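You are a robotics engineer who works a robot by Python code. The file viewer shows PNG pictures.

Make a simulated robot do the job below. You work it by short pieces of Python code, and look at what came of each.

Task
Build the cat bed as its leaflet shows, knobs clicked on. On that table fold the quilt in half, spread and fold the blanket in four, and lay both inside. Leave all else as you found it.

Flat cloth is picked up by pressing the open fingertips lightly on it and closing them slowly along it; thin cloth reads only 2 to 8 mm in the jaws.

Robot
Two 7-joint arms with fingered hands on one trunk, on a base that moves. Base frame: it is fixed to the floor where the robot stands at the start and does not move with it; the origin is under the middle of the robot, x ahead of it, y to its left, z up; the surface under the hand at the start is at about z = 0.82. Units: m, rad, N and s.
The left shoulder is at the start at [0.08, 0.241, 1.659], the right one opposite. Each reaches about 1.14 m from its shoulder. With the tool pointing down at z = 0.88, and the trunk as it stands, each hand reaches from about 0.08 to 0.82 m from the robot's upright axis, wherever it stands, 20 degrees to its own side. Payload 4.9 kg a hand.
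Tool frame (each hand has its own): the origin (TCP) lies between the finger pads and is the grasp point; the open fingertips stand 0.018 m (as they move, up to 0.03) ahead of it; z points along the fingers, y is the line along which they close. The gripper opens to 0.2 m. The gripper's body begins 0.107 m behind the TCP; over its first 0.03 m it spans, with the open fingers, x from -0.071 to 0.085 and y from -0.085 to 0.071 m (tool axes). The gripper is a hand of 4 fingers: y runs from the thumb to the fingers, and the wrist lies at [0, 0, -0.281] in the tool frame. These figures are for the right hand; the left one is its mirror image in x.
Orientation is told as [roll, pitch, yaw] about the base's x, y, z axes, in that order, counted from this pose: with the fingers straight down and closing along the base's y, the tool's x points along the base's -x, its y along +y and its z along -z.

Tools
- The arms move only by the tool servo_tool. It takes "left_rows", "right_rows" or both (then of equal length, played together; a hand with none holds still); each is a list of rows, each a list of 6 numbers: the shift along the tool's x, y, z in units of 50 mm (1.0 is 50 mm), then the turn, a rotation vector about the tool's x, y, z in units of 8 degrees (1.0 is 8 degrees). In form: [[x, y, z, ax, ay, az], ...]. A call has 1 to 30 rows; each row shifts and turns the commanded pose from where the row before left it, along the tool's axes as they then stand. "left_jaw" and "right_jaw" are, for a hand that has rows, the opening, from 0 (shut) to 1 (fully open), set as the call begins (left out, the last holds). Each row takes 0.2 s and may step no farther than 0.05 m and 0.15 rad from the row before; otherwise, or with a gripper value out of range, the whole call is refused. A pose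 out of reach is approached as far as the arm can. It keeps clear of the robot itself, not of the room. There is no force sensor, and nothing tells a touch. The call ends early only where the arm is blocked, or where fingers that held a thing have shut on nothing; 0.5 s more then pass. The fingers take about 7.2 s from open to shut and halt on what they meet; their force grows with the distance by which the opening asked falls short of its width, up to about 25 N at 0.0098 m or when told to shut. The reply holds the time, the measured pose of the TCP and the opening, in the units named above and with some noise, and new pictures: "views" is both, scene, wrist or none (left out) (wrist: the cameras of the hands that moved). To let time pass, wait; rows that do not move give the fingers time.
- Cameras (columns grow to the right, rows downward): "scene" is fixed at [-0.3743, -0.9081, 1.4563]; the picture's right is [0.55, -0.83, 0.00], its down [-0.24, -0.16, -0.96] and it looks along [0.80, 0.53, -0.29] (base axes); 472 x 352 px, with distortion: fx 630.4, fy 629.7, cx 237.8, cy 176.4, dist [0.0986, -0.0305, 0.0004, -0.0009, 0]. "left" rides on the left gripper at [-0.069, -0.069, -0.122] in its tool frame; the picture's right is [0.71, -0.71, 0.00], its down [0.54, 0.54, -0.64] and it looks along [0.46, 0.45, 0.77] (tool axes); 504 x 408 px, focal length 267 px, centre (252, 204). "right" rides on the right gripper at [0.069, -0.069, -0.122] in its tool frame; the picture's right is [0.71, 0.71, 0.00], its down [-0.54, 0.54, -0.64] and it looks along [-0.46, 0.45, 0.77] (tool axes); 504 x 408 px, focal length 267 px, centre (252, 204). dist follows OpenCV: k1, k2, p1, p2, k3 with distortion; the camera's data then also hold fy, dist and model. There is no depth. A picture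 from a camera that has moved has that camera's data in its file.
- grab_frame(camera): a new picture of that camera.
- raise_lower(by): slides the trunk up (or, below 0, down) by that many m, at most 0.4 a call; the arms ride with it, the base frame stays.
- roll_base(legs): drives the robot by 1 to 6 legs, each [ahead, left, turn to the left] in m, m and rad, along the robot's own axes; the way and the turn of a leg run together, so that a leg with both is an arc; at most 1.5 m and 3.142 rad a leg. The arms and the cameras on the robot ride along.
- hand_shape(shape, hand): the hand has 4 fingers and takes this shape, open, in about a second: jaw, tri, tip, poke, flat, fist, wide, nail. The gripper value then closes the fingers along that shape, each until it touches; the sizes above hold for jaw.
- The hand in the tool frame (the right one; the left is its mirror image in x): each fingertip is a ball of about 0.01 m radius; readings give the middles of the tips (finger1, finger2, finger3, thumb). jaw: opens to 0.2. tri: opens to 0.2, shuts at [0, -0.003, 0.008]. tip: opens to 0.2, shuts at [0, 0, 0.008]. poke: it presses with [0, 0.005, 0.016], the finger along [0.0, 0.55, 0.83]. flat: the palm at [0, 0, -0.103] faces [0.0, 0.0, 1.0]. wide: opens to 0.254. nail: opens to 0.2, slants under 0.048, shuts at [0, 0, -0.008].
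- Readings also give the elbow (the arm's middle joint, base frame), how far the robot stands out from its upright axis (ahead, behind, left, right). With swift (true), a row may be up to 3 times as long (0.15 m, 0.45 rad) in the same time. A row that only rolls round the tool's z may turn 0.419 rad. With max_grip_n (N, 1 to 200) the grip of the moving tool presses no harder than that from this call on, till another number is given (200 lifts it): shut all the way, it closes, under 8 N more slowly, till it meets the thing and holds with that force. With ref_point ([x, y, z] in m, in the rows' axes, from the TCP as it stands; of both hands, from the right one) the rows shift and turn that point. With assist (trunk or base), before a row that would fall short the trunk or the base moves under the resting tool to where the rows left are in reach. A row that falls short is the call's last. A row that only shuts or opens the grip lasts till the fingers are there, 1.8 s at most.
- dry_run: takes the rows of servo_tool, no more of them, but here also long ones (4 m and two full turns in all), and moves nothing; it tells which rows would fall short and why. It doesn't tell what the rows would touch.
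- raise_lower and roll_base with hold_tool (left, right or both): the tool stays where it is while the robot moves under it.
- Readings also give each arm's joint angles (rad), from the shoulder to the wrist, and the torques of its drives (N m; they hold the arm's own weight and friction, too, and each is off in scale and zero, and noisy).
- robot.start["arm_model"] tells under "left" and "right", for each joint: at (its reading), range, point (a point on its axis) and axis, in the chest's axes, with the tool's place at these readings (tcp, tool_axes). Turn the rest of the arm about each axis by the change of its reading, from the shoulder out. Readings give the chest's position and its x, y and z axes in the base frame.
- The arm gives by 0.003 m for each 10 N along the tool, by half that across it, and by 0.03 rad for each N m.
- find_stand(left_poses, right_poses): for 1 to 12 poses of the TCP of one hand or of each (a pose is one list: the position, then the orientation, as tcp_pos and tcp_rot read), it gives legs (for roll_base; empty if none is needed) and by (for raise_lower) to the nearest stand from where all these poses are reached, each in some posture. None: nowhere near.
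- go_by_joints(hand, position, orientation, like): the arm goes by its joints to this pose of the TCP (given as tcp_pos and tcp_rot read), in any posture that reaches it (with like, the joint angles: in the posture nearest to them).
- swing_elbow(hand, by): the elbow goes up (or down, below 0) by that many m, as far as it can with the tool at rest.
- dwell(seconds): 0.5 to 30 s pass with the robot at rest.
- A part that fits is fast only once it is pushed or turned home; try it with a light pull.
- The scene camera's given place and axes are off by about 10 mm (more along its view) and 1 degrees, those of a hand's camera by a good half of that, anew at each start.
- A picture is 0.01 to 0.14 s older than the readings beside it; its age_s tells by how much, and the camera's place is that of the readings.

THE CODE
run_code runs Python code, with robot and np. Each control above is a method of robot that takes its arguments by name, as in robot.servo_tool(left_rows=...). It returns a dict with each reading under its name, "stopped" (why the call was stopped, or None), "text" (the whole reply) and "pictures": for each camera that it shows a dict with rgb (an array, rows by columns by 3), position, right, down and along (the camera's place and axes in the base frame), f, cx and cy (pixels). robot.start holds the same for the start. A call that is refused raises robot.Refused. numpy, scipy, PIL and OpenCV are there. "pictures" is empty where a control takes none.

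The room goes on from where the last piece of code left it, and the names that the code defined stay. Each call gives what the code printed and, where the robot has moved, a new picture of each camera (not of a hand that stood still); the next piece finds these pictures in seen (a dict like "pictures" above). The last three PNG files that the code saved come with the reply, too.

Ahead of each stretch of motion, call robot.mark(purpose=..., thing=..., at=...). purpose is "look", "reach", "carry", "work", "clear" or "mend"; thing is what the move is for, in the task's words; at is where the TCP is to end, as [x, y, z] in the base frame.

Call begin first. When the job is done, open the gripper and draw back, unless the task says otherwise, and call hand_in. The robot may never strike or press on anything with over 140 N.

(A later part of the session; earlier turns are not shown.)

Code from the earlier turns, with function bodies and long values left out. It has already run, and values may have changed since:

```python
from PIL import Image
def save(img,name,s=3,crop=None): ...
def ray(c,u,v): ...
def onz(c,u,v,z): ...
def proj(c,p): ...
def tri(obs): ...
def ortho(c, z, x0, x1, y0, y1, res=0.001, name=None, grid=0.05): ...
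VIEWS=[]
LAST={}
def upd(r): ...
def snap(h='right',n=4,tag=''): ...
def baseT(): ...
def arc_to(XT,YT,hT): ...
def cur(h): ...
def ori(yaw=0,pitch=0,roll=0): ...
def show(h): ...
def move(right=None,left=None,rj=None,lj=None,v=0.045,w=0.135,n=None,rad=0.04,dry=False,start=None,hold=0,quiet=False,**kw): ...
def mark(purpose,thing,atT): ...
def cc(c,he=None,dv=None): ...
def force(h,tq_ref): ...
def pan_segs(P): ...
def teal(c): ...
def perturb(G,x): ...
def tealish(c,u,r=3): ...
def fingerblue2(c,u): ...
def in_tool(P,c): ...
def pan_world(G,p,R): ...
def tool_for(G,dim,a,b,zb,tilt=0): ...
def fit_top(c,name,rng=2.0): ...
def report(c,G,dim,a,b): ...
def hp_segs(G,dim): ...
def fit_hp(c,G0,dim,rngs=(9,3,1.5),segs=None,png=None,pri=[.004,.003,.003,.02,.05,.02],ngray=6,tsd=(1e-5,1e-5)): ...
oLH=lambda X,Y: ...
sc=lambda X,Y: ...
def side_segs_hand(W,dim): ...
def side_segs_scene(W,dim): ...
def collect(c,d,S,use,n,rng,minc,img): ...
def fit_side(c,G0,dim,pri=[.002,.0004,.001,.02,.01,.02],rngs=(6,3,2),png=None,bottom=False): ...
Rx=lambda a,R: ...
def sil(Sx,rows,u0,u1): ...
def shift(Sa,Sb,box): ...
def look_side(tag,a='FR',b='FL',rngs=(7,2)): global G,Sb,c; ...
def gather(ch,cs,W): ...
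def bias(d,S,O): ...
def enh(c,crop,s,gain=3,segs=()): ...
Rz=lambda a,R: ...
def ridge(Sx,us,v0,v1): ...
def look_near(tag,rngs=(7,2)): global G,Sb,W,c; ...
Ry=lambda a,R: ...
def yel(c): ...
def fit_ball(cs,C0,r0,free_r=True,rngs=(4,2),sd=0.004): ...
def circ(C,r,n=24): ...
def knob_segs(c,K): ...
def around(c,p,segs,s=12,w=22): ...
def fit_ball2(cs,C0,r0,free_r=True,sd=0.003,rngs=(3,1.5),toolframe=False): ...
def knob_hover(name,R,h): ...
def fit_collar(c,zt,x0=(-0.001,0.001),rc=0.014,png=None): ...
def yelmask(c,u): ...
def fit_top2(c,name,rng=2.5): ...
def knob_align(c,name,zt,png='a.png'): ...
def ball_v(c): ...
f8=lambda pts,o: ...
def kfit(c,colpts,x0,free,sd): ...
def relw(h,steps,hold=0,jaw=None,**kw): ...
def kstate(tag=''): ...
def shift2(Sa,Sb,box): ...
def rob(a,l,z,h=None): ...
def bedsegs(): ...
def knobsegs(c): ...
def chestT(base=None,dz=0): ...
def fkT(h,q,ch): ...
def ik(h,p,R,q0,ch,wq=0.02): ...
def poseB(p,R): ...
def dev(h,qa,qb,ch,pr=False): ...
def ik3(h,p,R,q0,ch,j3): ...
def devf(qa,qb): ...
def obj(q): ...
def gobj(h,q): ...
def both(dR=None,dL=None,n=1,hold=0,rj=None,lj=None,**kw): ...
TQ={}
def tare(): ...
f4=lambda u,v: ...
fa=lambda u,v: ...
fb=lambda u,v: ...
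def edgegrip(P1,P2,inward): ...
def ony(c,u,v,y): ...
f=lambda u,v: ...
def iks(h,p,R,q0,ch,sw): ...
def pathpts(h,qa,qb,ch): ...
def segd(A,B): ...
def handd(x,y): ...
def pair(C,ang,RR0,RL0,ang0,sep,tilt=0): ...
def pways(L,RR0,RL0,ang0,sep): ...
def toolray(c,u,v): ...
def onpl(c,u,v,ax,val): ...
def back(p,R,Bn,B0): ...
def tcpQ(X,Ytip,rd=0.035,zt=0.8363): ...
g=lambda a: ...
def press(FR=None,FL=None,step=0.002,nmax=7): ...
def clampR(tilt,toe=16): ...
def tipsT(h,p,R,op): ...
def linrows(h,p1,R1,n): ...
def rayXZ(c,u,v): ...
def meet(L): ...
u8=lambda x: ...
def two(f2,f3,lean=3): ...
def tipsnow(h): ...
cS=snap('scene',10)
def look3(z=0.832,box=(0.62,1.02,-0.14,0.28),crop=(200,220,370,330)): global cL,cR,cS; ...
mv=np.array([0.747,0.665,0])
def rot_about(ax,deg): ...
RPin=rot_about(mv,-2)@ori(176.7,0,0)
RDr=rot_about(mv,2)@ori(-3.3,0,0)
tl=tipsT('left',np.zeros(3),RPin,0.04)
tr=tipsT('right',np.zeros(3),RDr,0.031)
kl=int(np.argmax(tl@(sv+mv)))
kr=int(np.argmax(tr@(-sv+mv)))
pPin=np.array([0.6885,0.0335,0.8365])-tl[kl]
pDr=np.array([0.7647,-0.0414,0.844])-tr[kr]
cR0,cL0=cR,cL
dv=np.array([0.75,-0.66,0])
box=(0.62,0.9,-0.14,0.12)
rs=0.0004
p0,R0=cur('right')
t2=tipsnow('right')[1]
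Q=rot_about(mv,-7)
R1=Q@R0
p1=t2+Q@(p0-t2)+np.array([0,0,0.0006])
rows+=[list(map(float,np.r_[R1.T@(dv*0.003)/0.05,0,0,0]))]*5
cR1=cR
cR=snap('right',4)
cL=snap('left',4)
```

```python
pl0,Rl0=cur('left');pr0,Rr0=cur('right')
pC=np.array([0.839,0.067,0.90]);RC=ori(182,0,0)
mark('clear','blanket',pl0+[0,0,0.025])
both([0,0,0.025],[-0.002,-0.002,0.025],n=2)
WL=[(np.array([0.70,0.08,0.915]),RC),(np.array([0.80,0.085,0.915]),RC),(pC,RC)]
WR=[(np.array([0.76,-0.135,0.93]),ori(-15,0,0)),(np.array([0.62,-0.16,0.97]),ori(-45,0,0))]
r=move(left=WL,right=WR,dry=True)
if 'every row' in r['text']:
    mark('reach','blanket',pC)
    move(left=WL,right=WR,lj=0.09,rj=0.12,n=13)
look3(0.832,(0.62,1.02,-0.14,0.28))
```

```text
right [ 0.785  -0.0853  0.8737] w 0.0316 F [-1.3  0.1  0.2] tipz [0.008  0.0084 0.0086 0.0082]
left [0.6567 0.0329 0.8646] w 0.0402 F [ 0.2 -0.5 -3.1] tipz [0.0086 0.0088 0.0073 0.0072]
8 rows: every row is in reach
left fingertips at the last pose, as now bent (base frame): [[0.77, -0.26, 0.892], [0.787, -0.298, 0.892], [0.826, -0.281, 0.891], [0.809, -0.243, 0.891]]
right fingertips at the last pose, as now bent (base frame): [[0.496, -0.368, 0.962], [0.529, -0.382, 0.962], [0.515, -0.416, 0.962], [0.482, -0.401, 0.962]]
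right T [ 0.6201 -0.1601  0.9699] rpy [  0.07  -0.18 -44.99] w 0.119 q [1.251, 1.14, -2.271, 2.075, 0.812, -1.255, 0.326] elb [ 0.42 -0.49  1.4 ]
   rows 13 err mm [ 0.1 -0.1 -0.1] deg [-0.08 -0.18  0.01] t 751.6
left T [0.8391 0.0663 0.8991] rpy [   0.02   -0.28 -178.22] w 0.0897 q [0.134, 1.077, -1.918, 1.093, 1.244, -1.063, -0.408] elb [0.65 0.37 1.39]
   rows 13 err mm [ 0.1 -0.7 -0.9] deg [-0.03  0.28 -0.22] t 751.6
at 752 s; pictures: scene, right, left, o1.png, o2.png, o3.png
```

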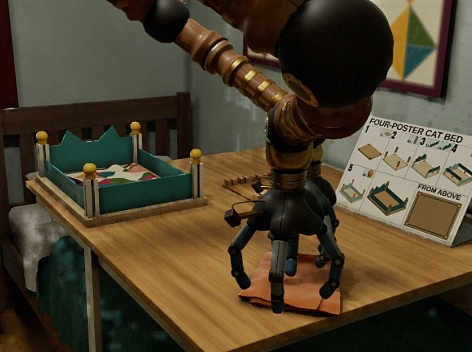

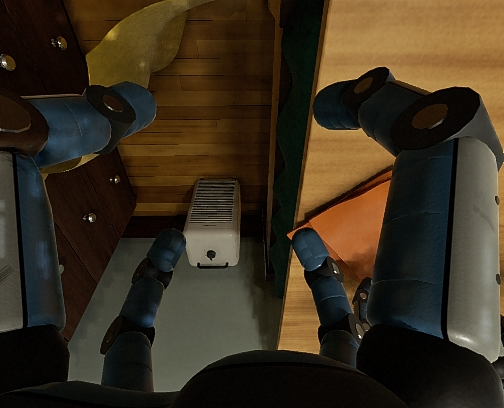

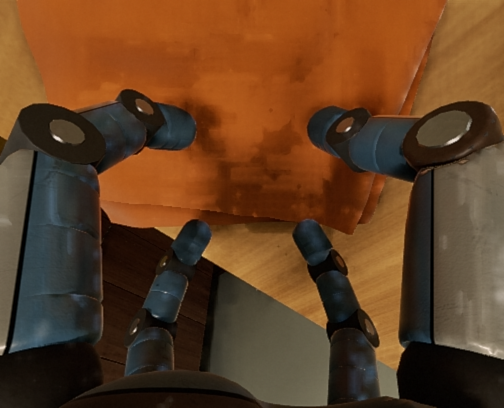

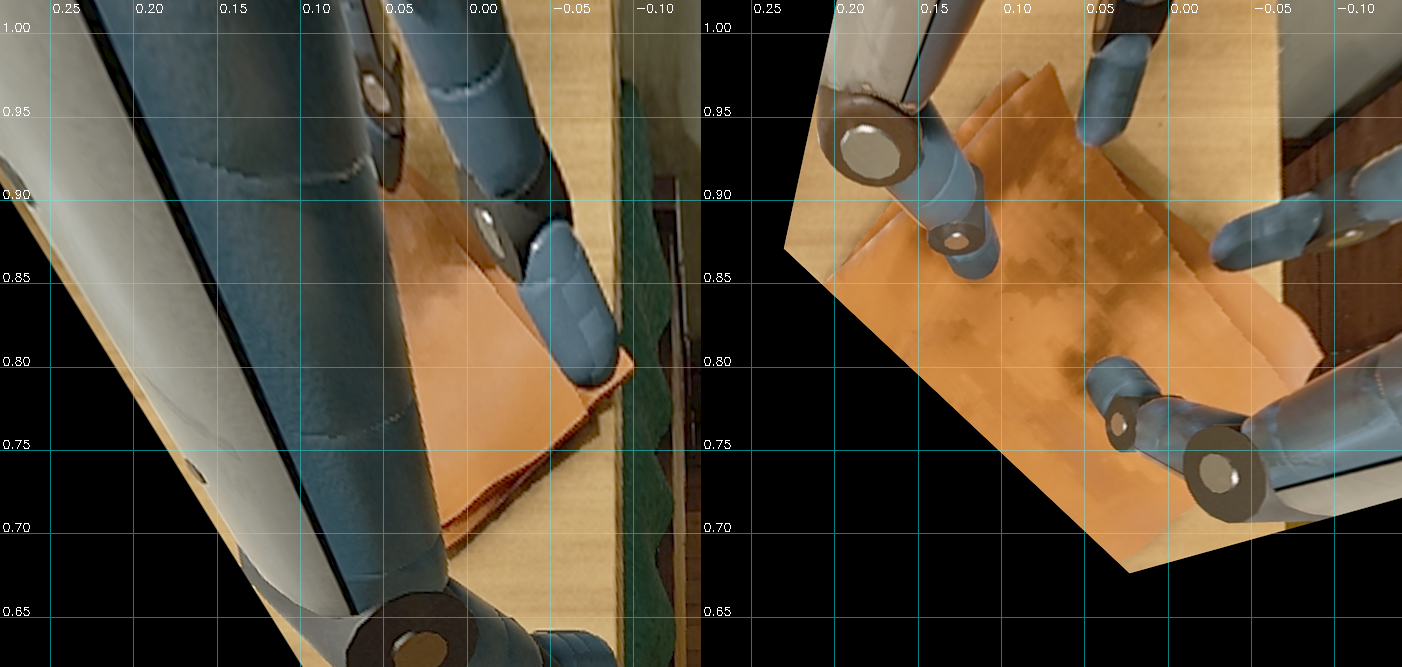

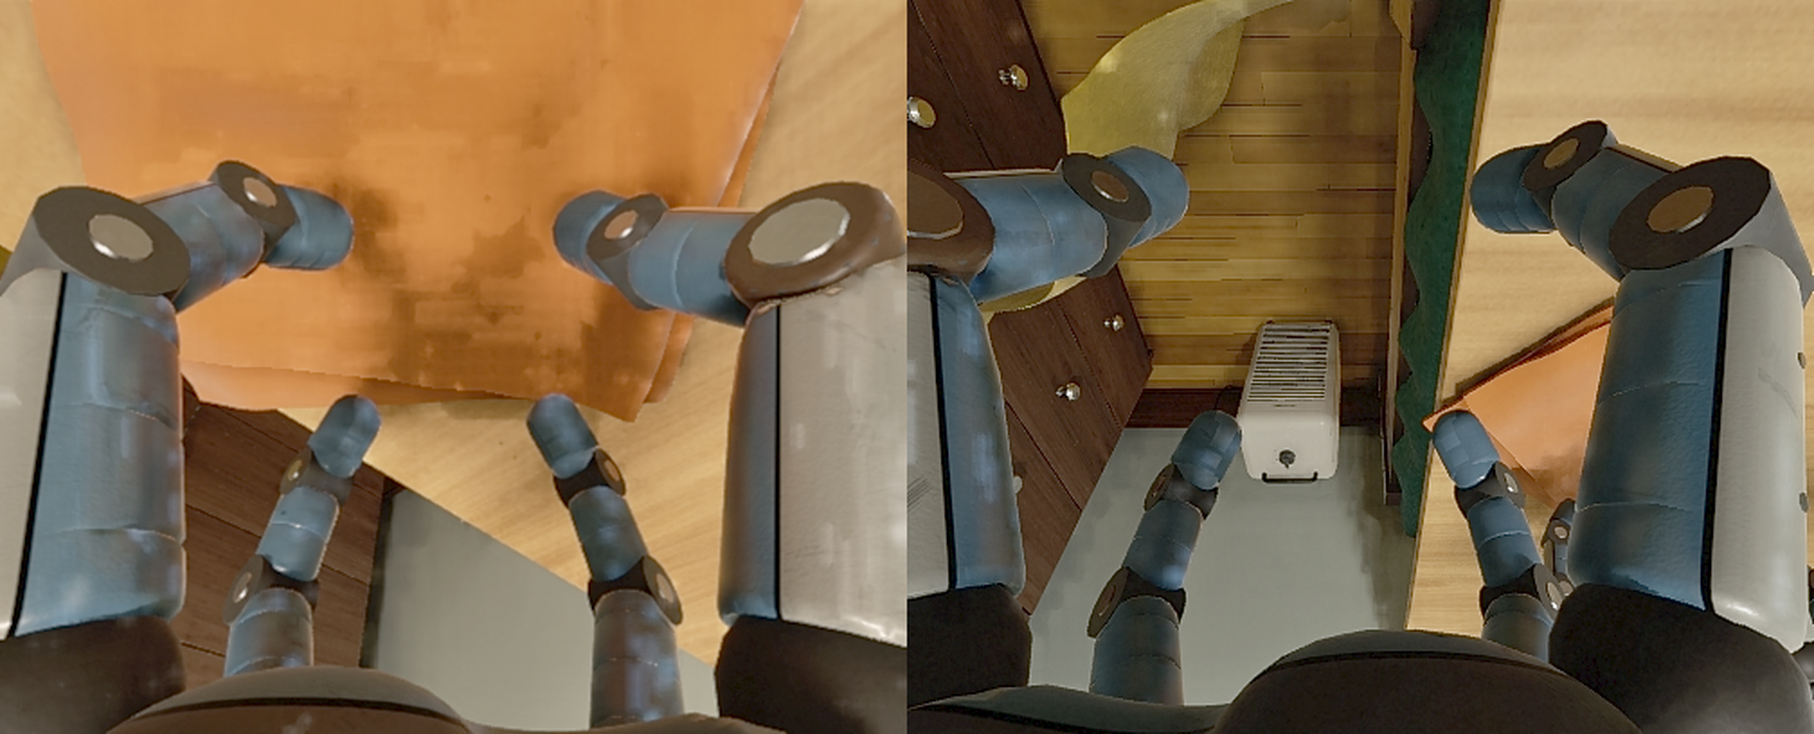

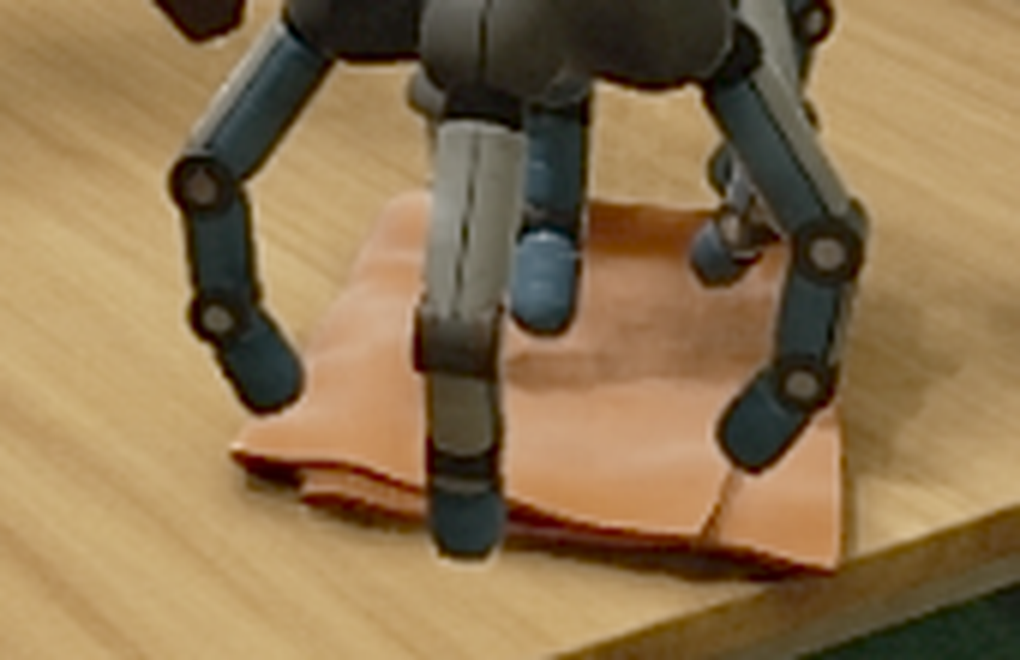

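```python
for nm,u,v,z in [('N',232,452,0.833),('I',303,497,0.826),('C',400,200,0.845),('K1',700,537,0.835),('K2',837,568,0.828)]:
    print(nm,onz(cc(cS),200+u/6,220+v/6,z).round(4))
cLp=[c for c in VIEWS if c['hand']=='left']
for c in cLp[-6:]: print(np.round(cc(c)['position'],3))
Image.fromarray(u8(g(ortho(cc(cS),0.834,0.62,1.02,-0.14,0.28,0.0006,None,0.05)))).save('o1.png')
```

```text
N [0.6728 0.0667 0.833 ]
I [0.6839 0.0373 0.826 ]
C [0.8317 0.1943 0.845 ]
K1 [ 0.7758 -0.0677  0.835 ]
K2 [ 0.8109 -0.0975  0.828 ]
[0.612 0.259 1.052]
[0.59  0.122 0.991]
[0.591 0.111 0.96 ]
[0.589 0.111 0.96 ]
[0.59 0.11 0.96]
[0.769 0.133 1.021]
at 752 s; pictures: o1.png
```

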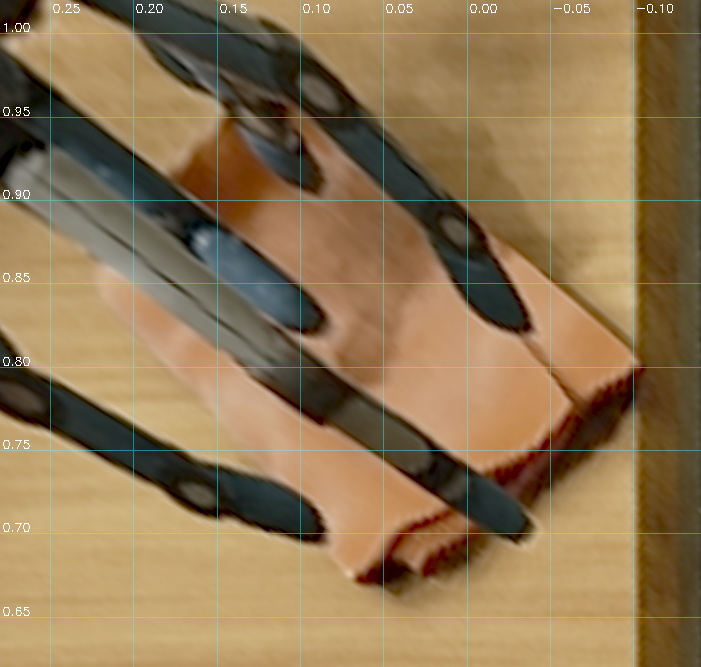

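```python
pC=np.array([0.832,0.074,0.8505]);RC=ori(182,0,0)
mark('reach','blanket',pC)
move(left=[(pC+[0,0,0.015],RC),(pC,RC)],v=0.018,rad=0.005)
tare();both(None,[0,0,-0.0025],n=1);print(tipsnow('left').round(4))
p0,R0=cur('left');pE=np.array([0.580,0.124,p0[2]]);RE=Rz(42.5,R0)
rows=linrows('left',pE,RE,16)
t=robot.dry_run(left_rows=rows)['text'];print(t)
if 'every row' in t:
    mark('carry','blanket',pE)
    r=upd(robot.servo_tool(left_rows=rows));show('left');print(r['stopped'],force('left',TQ['left']))
look3(0.830,(0.40,0.76,-0.10,0.32),crop=(130,230,330,350))
```

```text
left T [0.8323 0.074  0.8523] rpy [  -0.13    0.24 -177.75] w 0.0901 q [0.099, 1.018, -1.936, 0.986, 1.236, -0.993, -0.436] elb [0.64 0.36 1.37]
   rows 4 err mm [ 0.3 -0.   1.8] deg [ 0.14 -0.24  0.25] t 752.9
left [0.8325 0.0741 0.8512] w 0.0901 F [-1.1  0.1  4.6] tipz [0.0073 0.0078 0.0074 0.007 ]
[[0.7773 0.0717 0.8437]
 [0.8344 0.0182 0.8433]
 [0.8873 0.0761 0.844 ]
 [0.8308 0.1289 0.8443]]
every row is in reach
left fingertips at the last pose, as now bent (base frame): [[0.531, -0.135, 0.84], [0.602, -0.166, 0.84], [0.634, -0.095, 0.84], [0.562, -0.064, 0.84]]
left T [0.5815 0.1234 0.8511] rpy [   0.37    0.24 -135.44] w 0.0893 q [0.545, 0.866, -2.217, 1.719, 0.7, -1.203, 0.799] elb [0.56 0.5  1.3 ]
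None [14.6 10.7  5.2]
at 757 s; pictures: scene, left, o1.png, o2.png, o3.png
```

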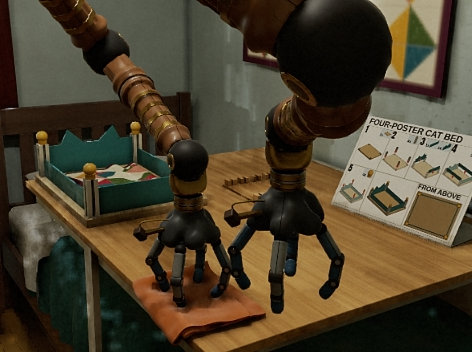

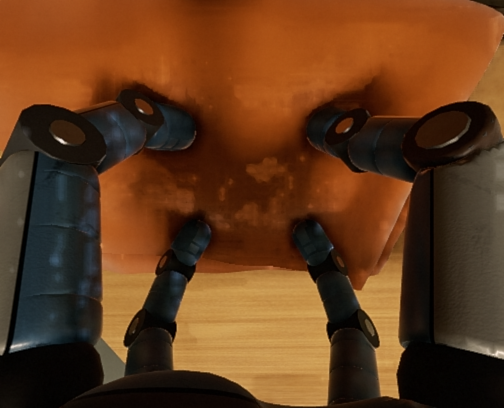

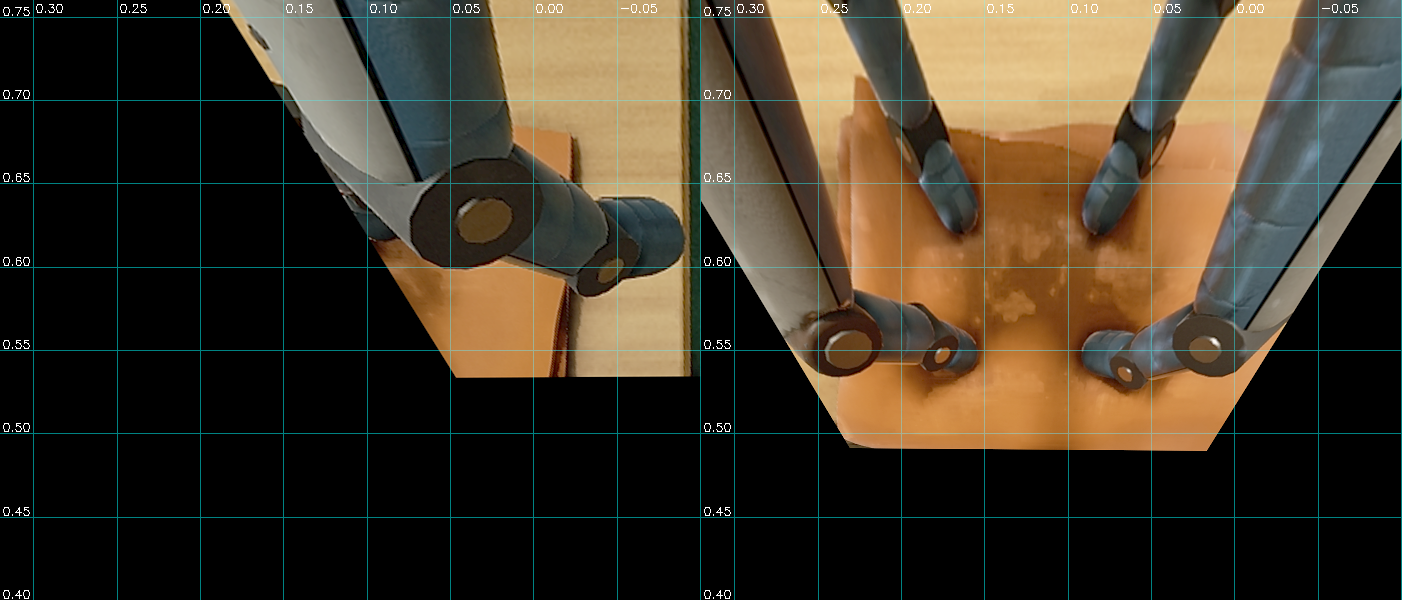

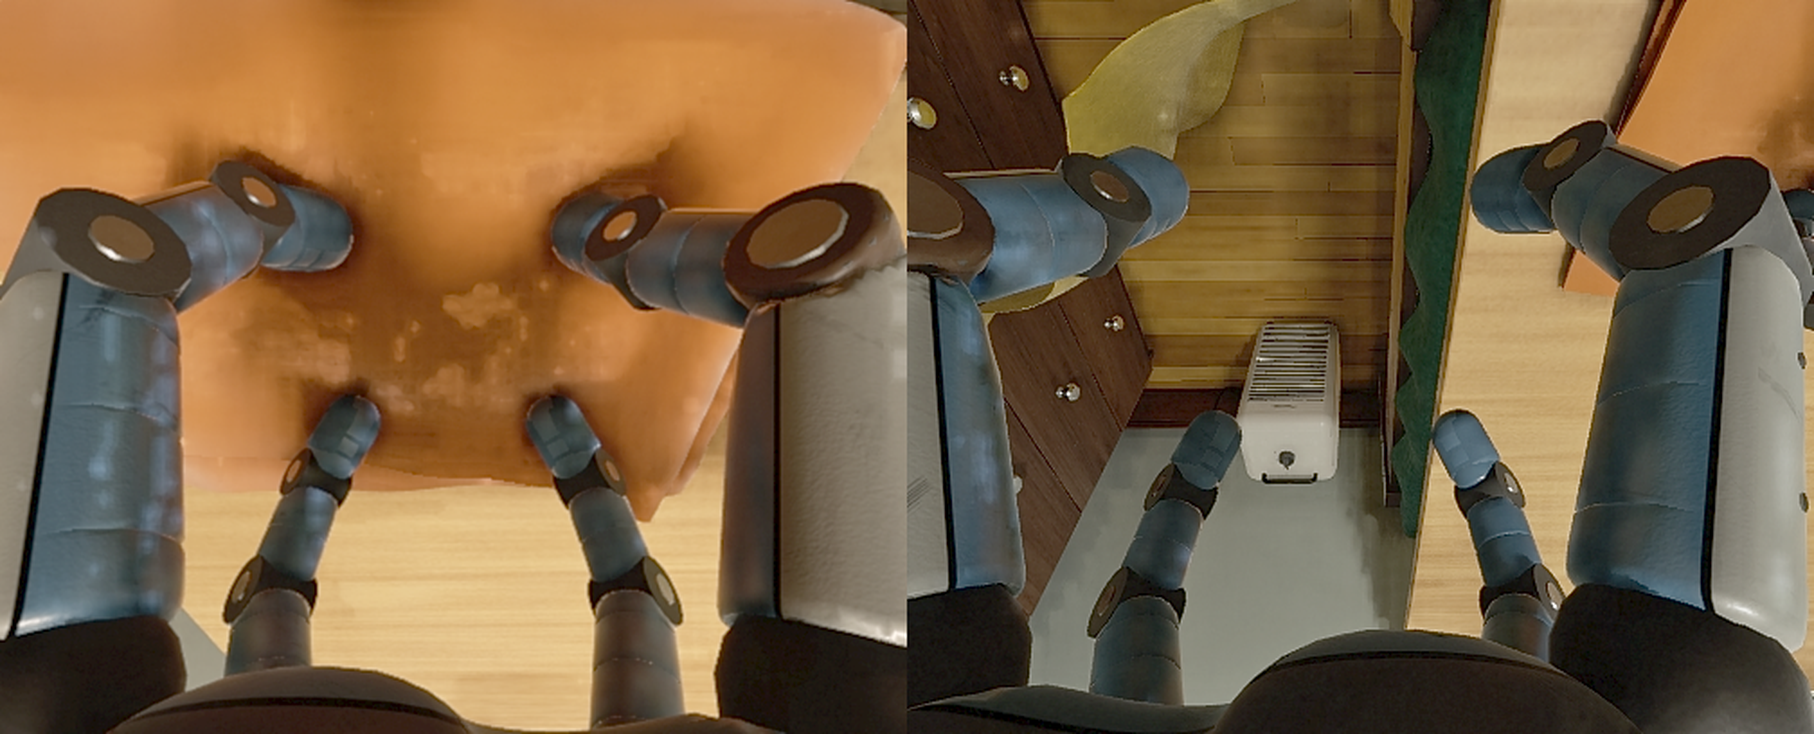

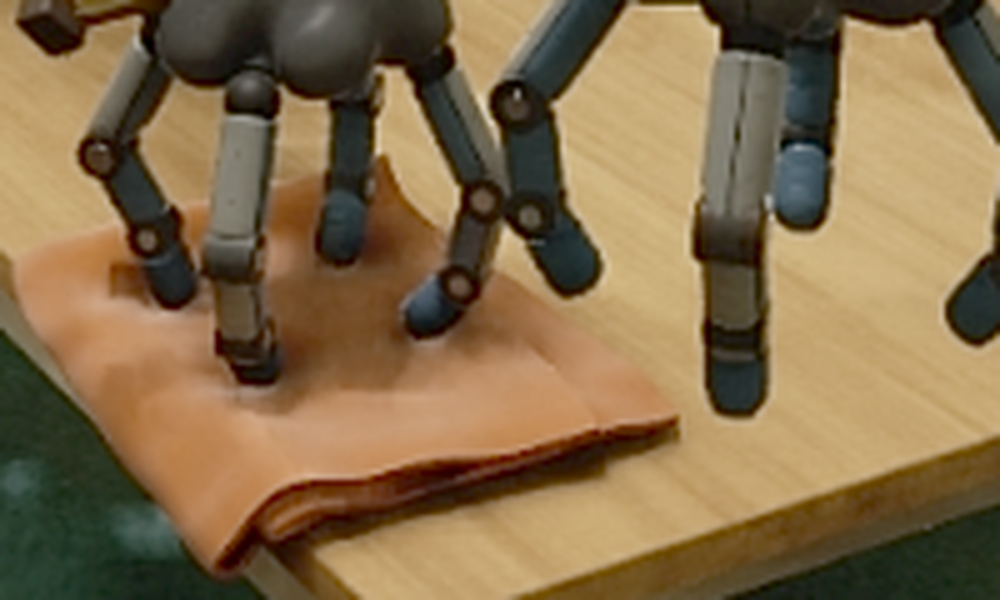

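```python
cS=snap('scene',8)
save(u8(g(cS['rgb'])),'o1.png',8,crop=(120,260,280,352))
for y in (-0.01,0.0,0.01):
    print(y,'N',ony(cc(cS),174.4,345,y).round(4),'I',ony(cc(cS),181,336,y).round(4))
for nm,u,v,z in [('K4',251,324,0.823),('K1',249.4,315.6,0.835),('K2',265.6,313.6,0.83)]: print(nm,onz(cc(cS),u,v,z).round(4))
print(proj(cc(cS),np.array([[0.51,0.0,0.821],[0.51,0.0,0.80],[0.51,0.23,0.821],[0.51,-0.05,0.821]])))
```

```text
-0.01 N [ 0.4833 -0.01    0.8159] I [ 0.4972 -0.01    0.8305]
0.0 N [0.4881 0.     0.809 ] I [0.5022 0.     0.8237]
0.01 N [0.4929 0.01   0.8021] I [0.5072 0.01   0.817 ]
K4 [ 0.6411 -0.0306  0.823 ]
K1 [ 0.6444 -0.0192  0.835 ]
K2 [ 0.6819 -0.0218  0.83  ]
[[184.68051115 336.12287035]
 [184.7720406  345.88846237]
 [136.84216805 288.05416794]
 [197.09660807 348.67545452]]
at 757 s; pictures: o1.png
```

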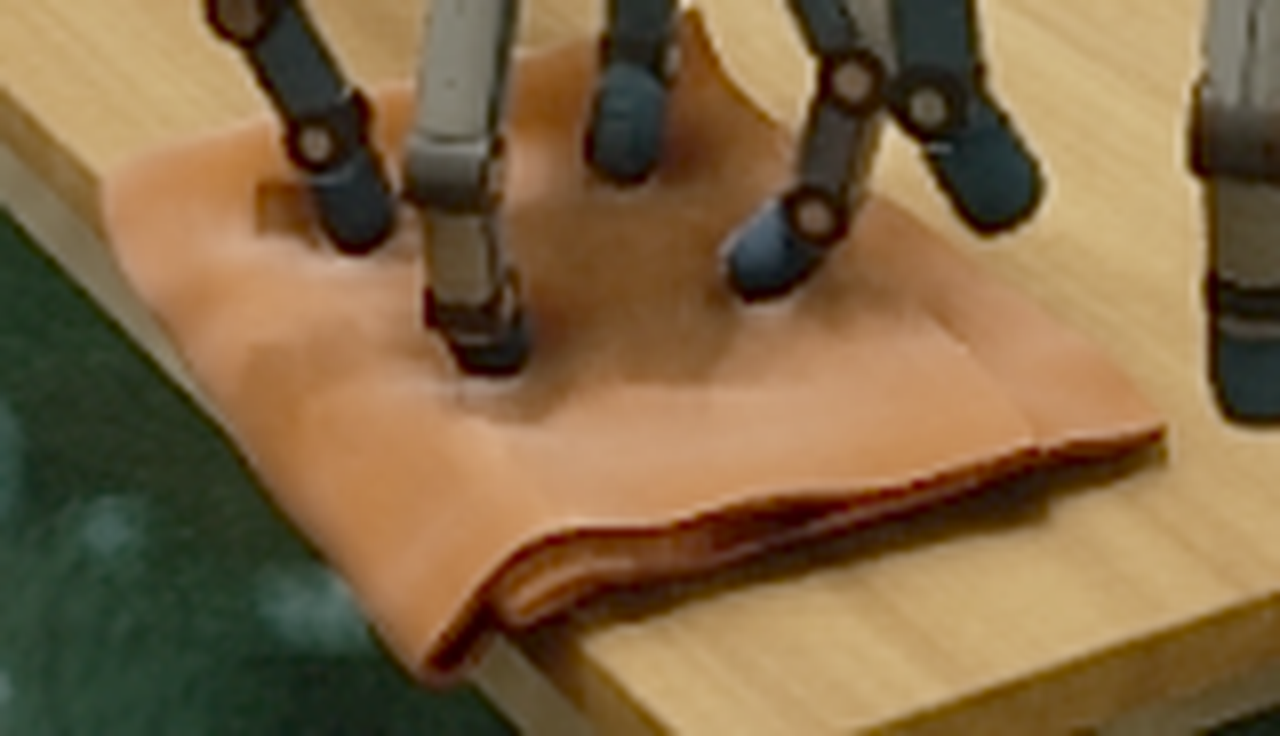

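```python
p0,R0=cur('left')
mark('carry','blanket',p0+[-0.018,0,0])
both(None,[-0.018,0,0],n=3)
c1=snap('scene',4)
mark('clear','blanket',p0+[-0.018,0,0.012])
both(None,[0,0,0.012],n=3)
cS=snap('scene',6)
save(u8(np.hstack([g(c1['rgb'])[260:352,120:280],g(cS['rgb'])[260:352,120:280]])),'o1.png',5)
```

```text
left [0.5642 0.1236 0.8512] w 0.0905 F [14.6 13.1  5.8] tipz [0.0073 0.0078 0.0074 0.0083]
left [0.5614 0.1242 0.8596] w 0.0893 F [ 12.9   8.  -11.2] tipz [0.0096 0.0078 0.0074 0.0091]
at 760 s; pictures: scene, left, o1.png
```

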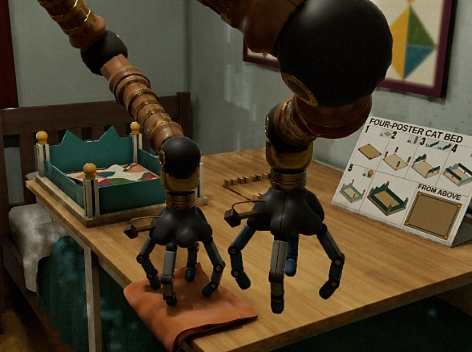

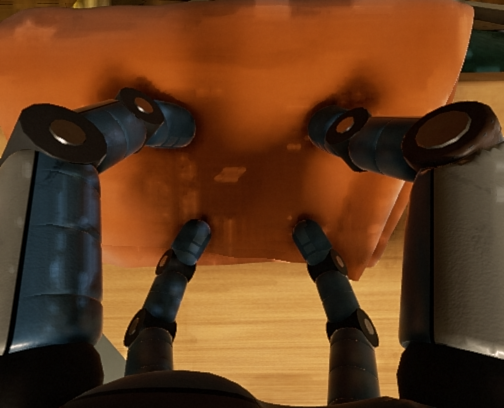

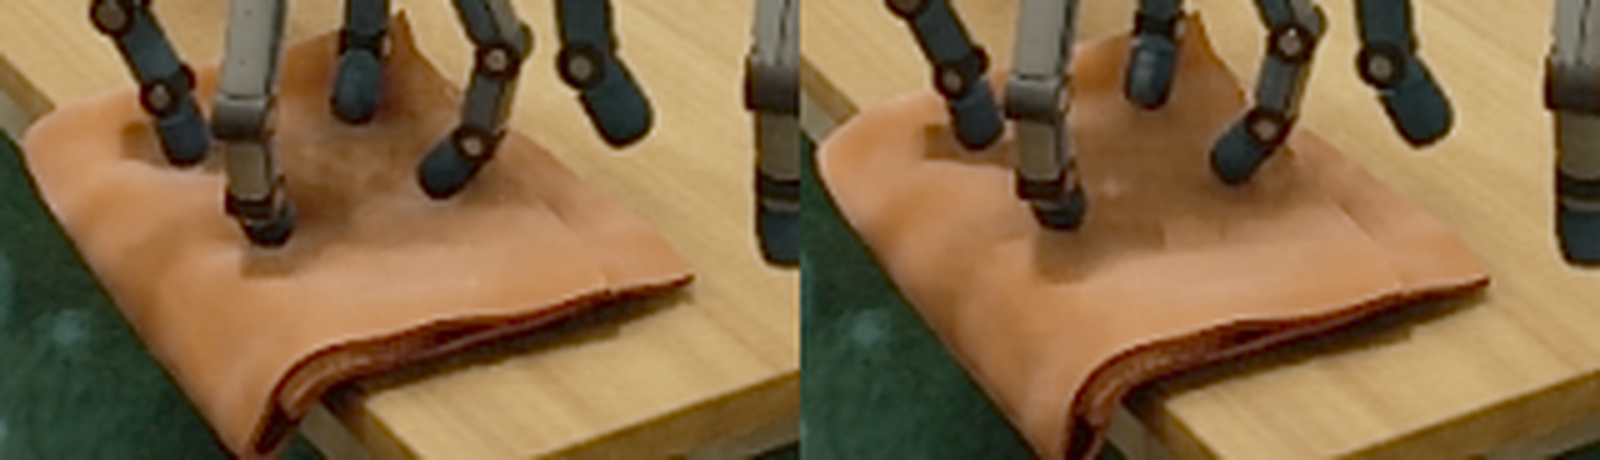

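```python
p0,R0=cur('left')
pU=np.array([0.575,0.215,0.95])
mark('clear','blanket',pU)
move(left=[(p0+[0,0.005,0.04],R0),(pU,ori(225,0,0))],lj=0.125,v=0.03,rad=0.02)
print(baseT())
leg=arc_to(-0.16,0.115,0);print(leg)
mark('reach','blanket',pU+[-0.346,0,0])
r=upd(robot.roll_base(legs=[leg]));print(r['stopped'],baseT(),LAST['chest position']);show('left');show('right')
KR,KL=clampR(70,0)
for h,K,y in(('right',KR,0.0),('left',KL,0.23)): print(h,tipsT(h,np.array([0.49,y,0.815]),K,0.125).round(3))
```

```text
left T [0.5752 0.2148 0.9502] rpy [   0.23    0.16 -135.02] w 0.124 q [0.782, 1.065, -2.292, 2.059, 0.747, -1.283, 0.812] elb [0.55 0.6  1.37]
   rows 7 err mm [ 0.2 -0.2  0.2] deg [-0.05 -0.28 -0.02] t 761.3
(np.float64(0.18562298621343729), np.float64(0.12164274326570436), np.float64(-0.01938226182450282))
[-0.34562185934962475, -0.006701202614797715, 0.0003382842853211776]
None (np.float64(-0.16725615461440163), np.float64(0.11001467512838171), np.float64(0.15250507671474112)) [-0.1283, 0.1756, 1.6159]
left T [0.2252 0.2084 0.9514] rpy [   0.28    0.33 -134.86] w 0.124 q [0.771, 1.068, -2.269, 2.023, 0.787, -1.269, 0.777] elb [0.21 0.6  1.37]
right T [ 0.2701 -0.1661  0.9712] rpy [  0.13  -0.23 -44.88] w 0.119 q [1.223, 1.136, -2.244, 2.032, 0.852, -1.253, 0.298] elb [ 0.08 -0.49  1.4 ]
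right [[ 0.48   0.051  0.764]
 [ 0.515  0.051  0.86 ]
 [ 0.515 -0.051  0.86 ]
 [ 0.48  -0.051  0.764]]
left [[0.515 0.281 0.86 ]
 [0.515 0.179 0.86 ]
 [0.48  0.179 0.764]
 [0.48  0.281 0.764]]
at 764 s; pictures: scene, right, left
```

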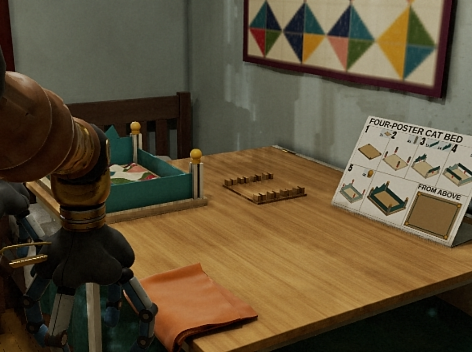

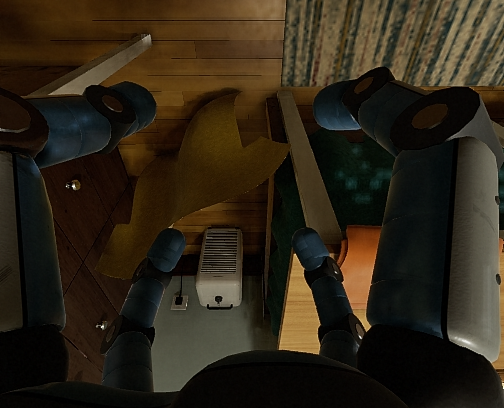

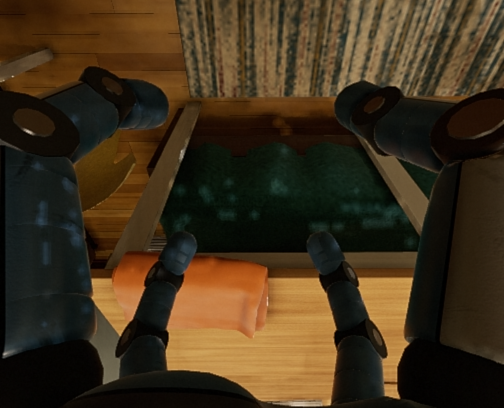

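```python
pR=np.array([0.405,-0.025,0.815]);pL=np.array([0.405,0.256,0.822])
R45,L45=clampR(40,0)
WR=[(np.array([0.33,-0.09,0.885]),R45),(pR,KR)];WL=[(np.array([0.31,0.235,0.885]),L45),(pL,KL)]
r=move(right=WR+[(pR+[0.09,0,0],KR)],left=WL+[(pL+[0.09,0,0],KL)],dry=True)
if 'every row' in r['text']:
    mark('reach','blanket',pR)
    move(right=WR,left=WL,rj=0.125,w=0.11)
    cR=snap('right',4);cL=snap('left',4);cS=snap('scene',4)
    save(u8(np.hstack([g(cL['rgb']),g(cR['rgb'])])),'o2.png',1.8)
    save(u8(g(cS['rgb'])),'o3.png',4,crop=(0,180,290,352))
```

```text
13 rows: left hand would fall short: row 7, 8, 9, 10 (row 7: joint 3 at its end (1 is at the shoulder); short by 0.014 m and 0.07 rad; another posture of the arm reaches the last pose; with assist the robot looks for a place from which the rows are in reach)
right hand would fall short: row 7, 8, 9, 10 (row 7: joint 3 at its end (1 is at the shoulder); short by 0.029 m and 0.122 rad; another posture of the arm reaches the last pose; with assist the robot looks for a place from which the rows are in reach)
left fingertips at the last pose, as now bent (base frame): [[0.53, -0.005, 0.77], [0.561, -0.018, 0.866], [0.601, 0.075, 0.865], [0.57, 0.089, 0.77]]
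right fingertips at the last pose, as now bent (base frame): [[0.457, -0.17, 0.765], [0.488, -0.183, 0.856], [0.449, -0.274, 0.857], [0.418, -0.26, 0.765]]
at 764 s; pictures: scene
```

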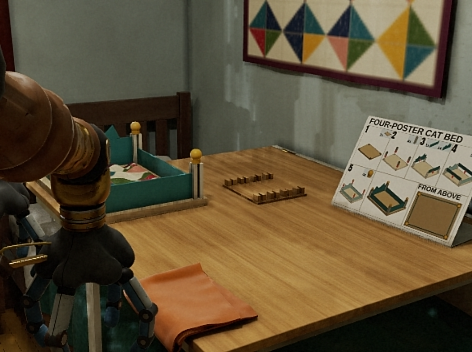

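```python
import re
for xs,tl_,zz in [(0.43,70,0.815),(0.44,70,0.815),(0.43,65,0.82),(0.43,60,0.825),(0.44,62,0.825)]:
    KR,KL=clampR(tl_,0);Ra,La=clampR(30,0)
    pR=np.array([xs,-0.025,zz]);pL=np.array([xs,0.256,zz+0.007])
    WR=[(np.array([0.38,-0.09,0.90]),Ra),(pR,KR)];WL=[(np.array([0.37,0.235,0.90]),La),(pL,KL)]
    print(xs,tl_);r=move(right=WR+[(np.array([0.505,-0.025,zz]),KR)],left=WL+[(np.array([0.505,0.256,zz]),KL)],dry=True,v=0.03,w=0.1)
```

```text
0.43 70
17 rows: every row is in reach
left fingertips at the last pose, as now bent (base frame): [[0.539, -0.009, 0.763], [0.57, -0.022, 0.859], [0.611, 0.071, 0.858], [0.579, 0.085, 0.762]]
right fingertips at the last pose, as now bent (base frame): [[0.466, -0.174, 0.765], [0.497, -0.188, 0.856], [0.459, -0.278, 0.857], [0.428, -0.264, 0.765]]
0.44 70
17 rows: every row is in reach
left fingertips at the last pose, as now bent (base frame): [[0.539, -0.009, 0.763], [0.57, -0.022, 0.859], [0.611, 0.071, 0.858], [0.579, 0.085, 0.763]]
right fingertips at the last pose, as now bent (base frame): [[0.466, -0.174, 0.765], [0.497, -0.187, 0.857], [0.459, -0.278, 0.857], [0.428, -0.264, 0.765]]
0.43 65
16 rows: every row is in reach
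left fingertips at the last pose, as now bent (base frame): [[0.535, -0.007, 0.769], [0.574, -0.024, 0.861], [0.614, 0.07, 0.861], [0.575, 0.086, 0.769]]
right fingertips at the last pose, as now bent (base frame): [[0.463, -0.173, 0.771], [0.501, -0.189, 0.859], [0.462, -0.279, 0.86], [0.424, -0.262, 0.771]]
0.43 60
15 rows: every row is in reach
left fingertips at the last pose, as now bent (base frame): [[0.531, -0.006, 0.775], [0.577, -0.025, 0.864], [0.617, 0.068, 0.863], [0.571, 0.088, 0.775]]
right fingertips at the last pose, as now bent (base frame): [[0.459, -0.171, 0.777], [0.504, -0.19, 0.862], [0.465, -0.281, 0.862], [0.42, -0.26, 0.777]]
0.44 62
15 rows: every row is in reach
left fingertips at the last pose, as now bent (base frame): [[0.533, -0.006, 0.774], [0.576, -0.024, 0.865], [0.616, 0.069, 0.864], [0.573, 0.088, 0.774]]
right fingertips at the last pose, as now bent (base frame): [[0.46, -0.172, 0.777], [0.502, -0.19, 0.863], [0.464, -0.28, 0.863], [0.422, -0.261, 0.777]]
at 764 s; pictures: scene
```

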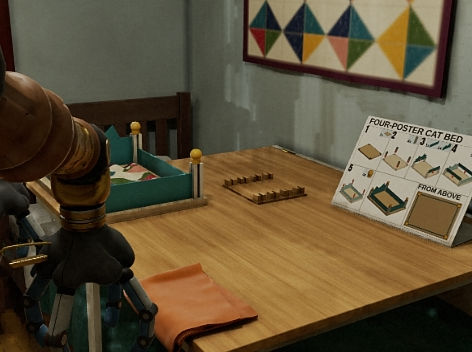

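```python
KR,KL=clampR(70,0);Ra,La=clampR(30,0)
pR=np.array([0.43,-0.025,0.812]);pL=np.array([0.43,0.256,0.820])
WR=[(np.array([0.38,-0.09,0.90]),Ra),(pR,KR)];WL=[(np.array([0.37,0.235,0.90]),La),(pL,KL)]
mark('reach','blanket',pR)
move(right=WR,left=WL,rj=0.125,v=0.03,w=0.1)
cR=snap('right',4);cL=snap('left',4);cS=snap('scene',4)
save(u8(np.hstack([g(cL['rgb']),g(cR['rgb'])])),'o2.png',1.8)
save(u8(g(cS['rgb'])),'o3.png',4,crop=(0,180,290,352))
```

```text
right T [ 0.4319 -0.0242  0.8103] rpy [ 62.46 -41.33 -71.2 ] w 0.124 q [1.211, 0.396, -2.346, 1.143, -1.292, -0.862, 1.377] elb [-0.01 -0.25  1.19]
   rows 14 err mm [ 1.9  0.8 -1.7] deg [ 0.22  0.31 -0.27] t 768.0
left T [0.4318 0.2555 0.8183] rpy [  62.43   41.4  -108.97] w 0.1244 q [0.749, 0.644, -2.471, 1.185, -0.867, -1.171, 1.557] elb [0.11 0.5  1.24]
   rows 14 err mm [ 1.8 -0.5 -1.7] deg [-0.14  0.31  0.13] t 768.0
at 768 s; pictures: scene, right, left, o2.png, o3.png
```

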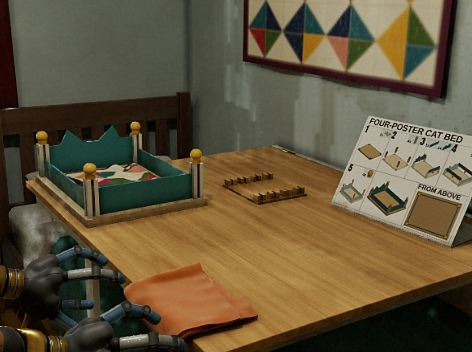

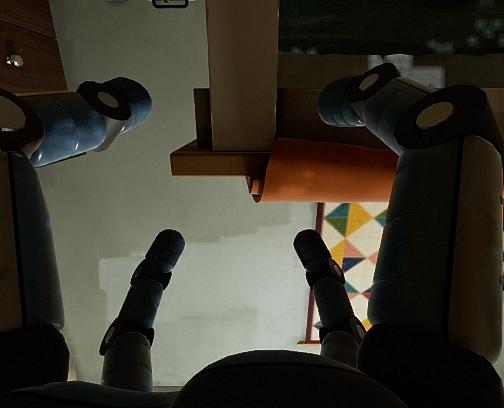

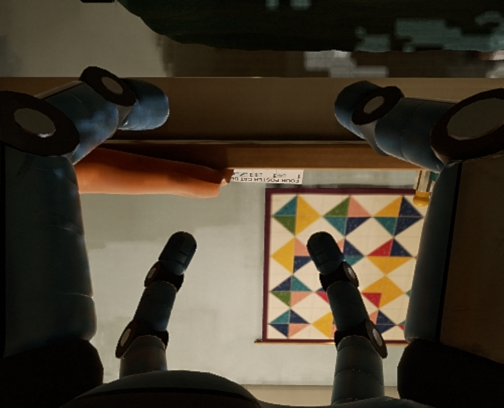

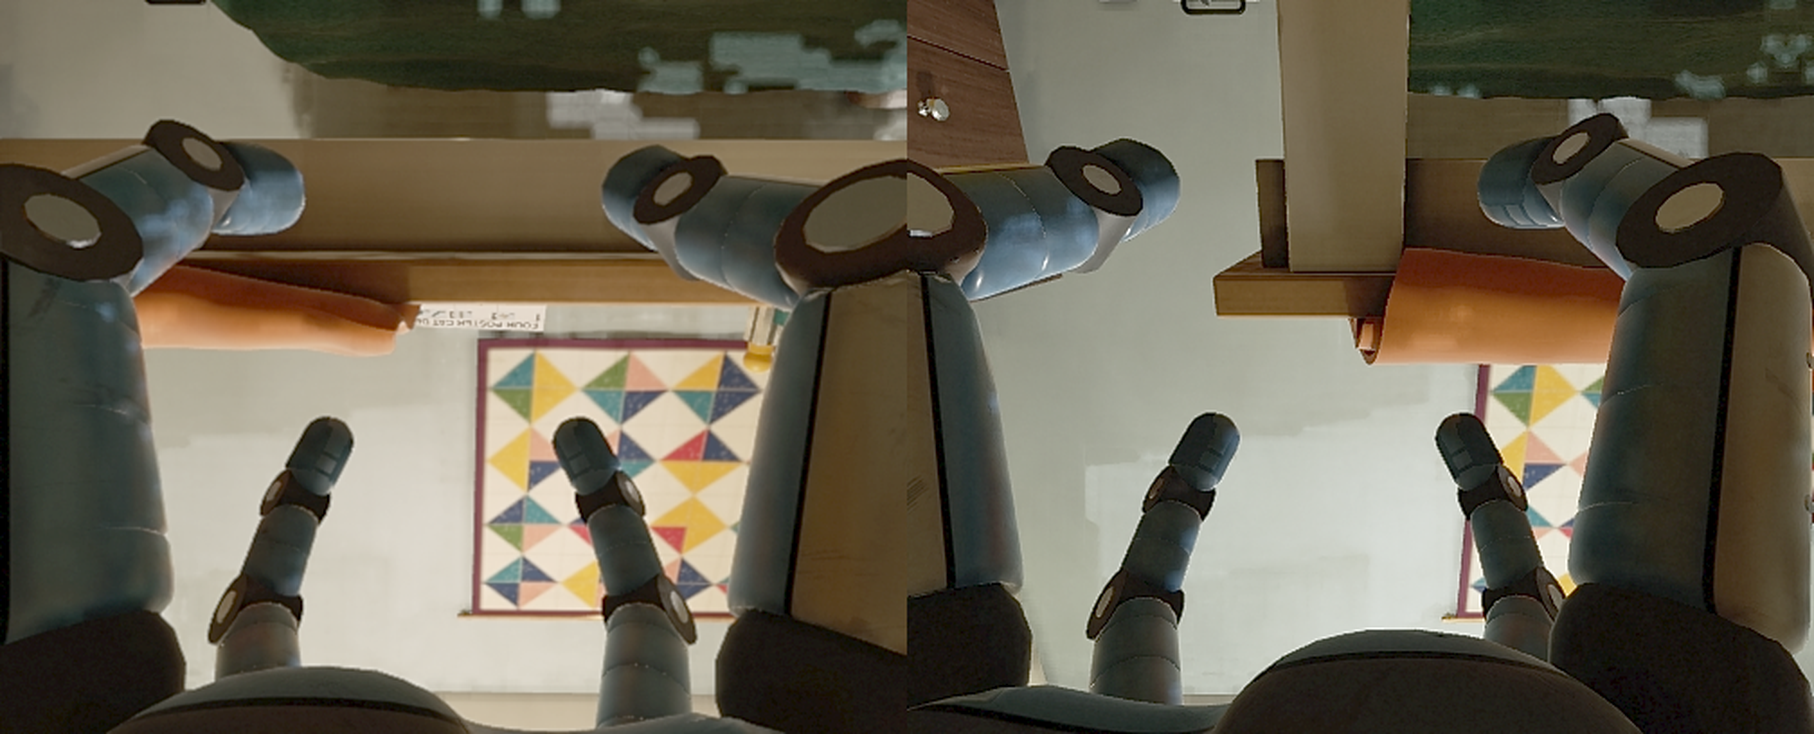

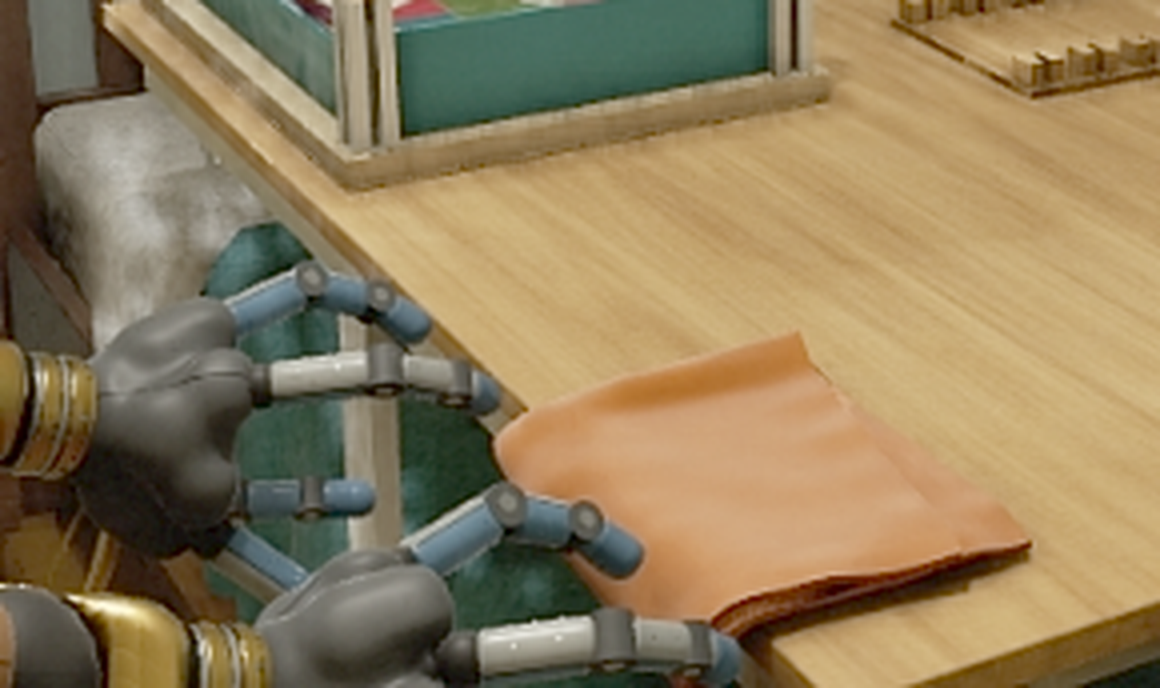

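```python
def onx(c,u,v,x):
    o,d=ray(c,u,v);return o+d*(x-o[0])/d[0]
for x in (0.47,0.48,0.49,0.5):
    print(x,'N',onx(cc(cR),276,138,x).round(4),'Nlow2',onx(cc(cR),395,149,x).round(4),'I',onx(cc(cR),252,185,x).round(4),'| C',onx(cc(cL),222,183,x).round(4),'Clow',onx(cc(cL),195,164,x).round(4),'mid',onx(cc(cL),100,147,x).round(4))
print(tri([(cc(cR),276,138),(cc(cS),169,351)]),tri([(cc(cL),221,186),(cc(cS),124,291)]))
save(u8(np.hstack([g(cL['rgb'])[120:220,70:250],g(cR['rgb'])[120:220,230:410]])),'o1.png',5)
print(tipsnow('right').round(3),tipsnow('left').round(3))
```

```text
0.47 N [0.47   0.0016 0.7809] Nlow2 [0.47   0.0845 0.7886] I [ 0.47   -0.0148  0.8142] | C [0.47   0.2343 0.8203] Clow [0.47   0.2157 0.8065] mid [0.47   0.1511 0.7948]
0.48 N [0.48   0.0026 0.782 ] Nlow2 [0.48   0.0899 0.7901] I [ 0.48   -0.0147  0.8171] | C [0.48   0.2332 0.8231] Clow [0.48   0.2136 0.8085] mid [0.48   0.1455 0.7962]
0.49 N [0.49   0.0035 0.7831] Nlow2 [0.49   0.0953 0.7916] I [ 0.49   -0.0147  0.82  ] | C [0.49   0.232  0.8258] Clow [0.49   0.2115 0.8105] mid [0.49   0.1399 0.7975]
0.5 N [0.5    0.0044 0.7842] Nlow2 [0.5    0.1007 0.7931] I [ 0.5    -0.0146  0.8228] | C [0.5    0.2309 0.8285] Clow [0.5    0.2094 0.8125] mid [0.5    0.1343 0.7989]
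(array([0.48266969, 0.00683586, 0.78741967]), [0.0064, 0.0064]) (array([0.47983816, 0.23127487, 0.82351674]), [0.0021, 0.0021])
[[ 0.422  0.027  0.759]
 [ 0.457  0.027  0.856]
 [ 0.456 -0.075  0.855]
 [ 0.422 -0.075  0.76 ]] [[0.423 0.204 0.767]
 [0.456 0.205 0.863]
 [0.457 0.307 0.863]
 [0.423 0.307 0.768]]
at 768 s; pictures: o1.png
```

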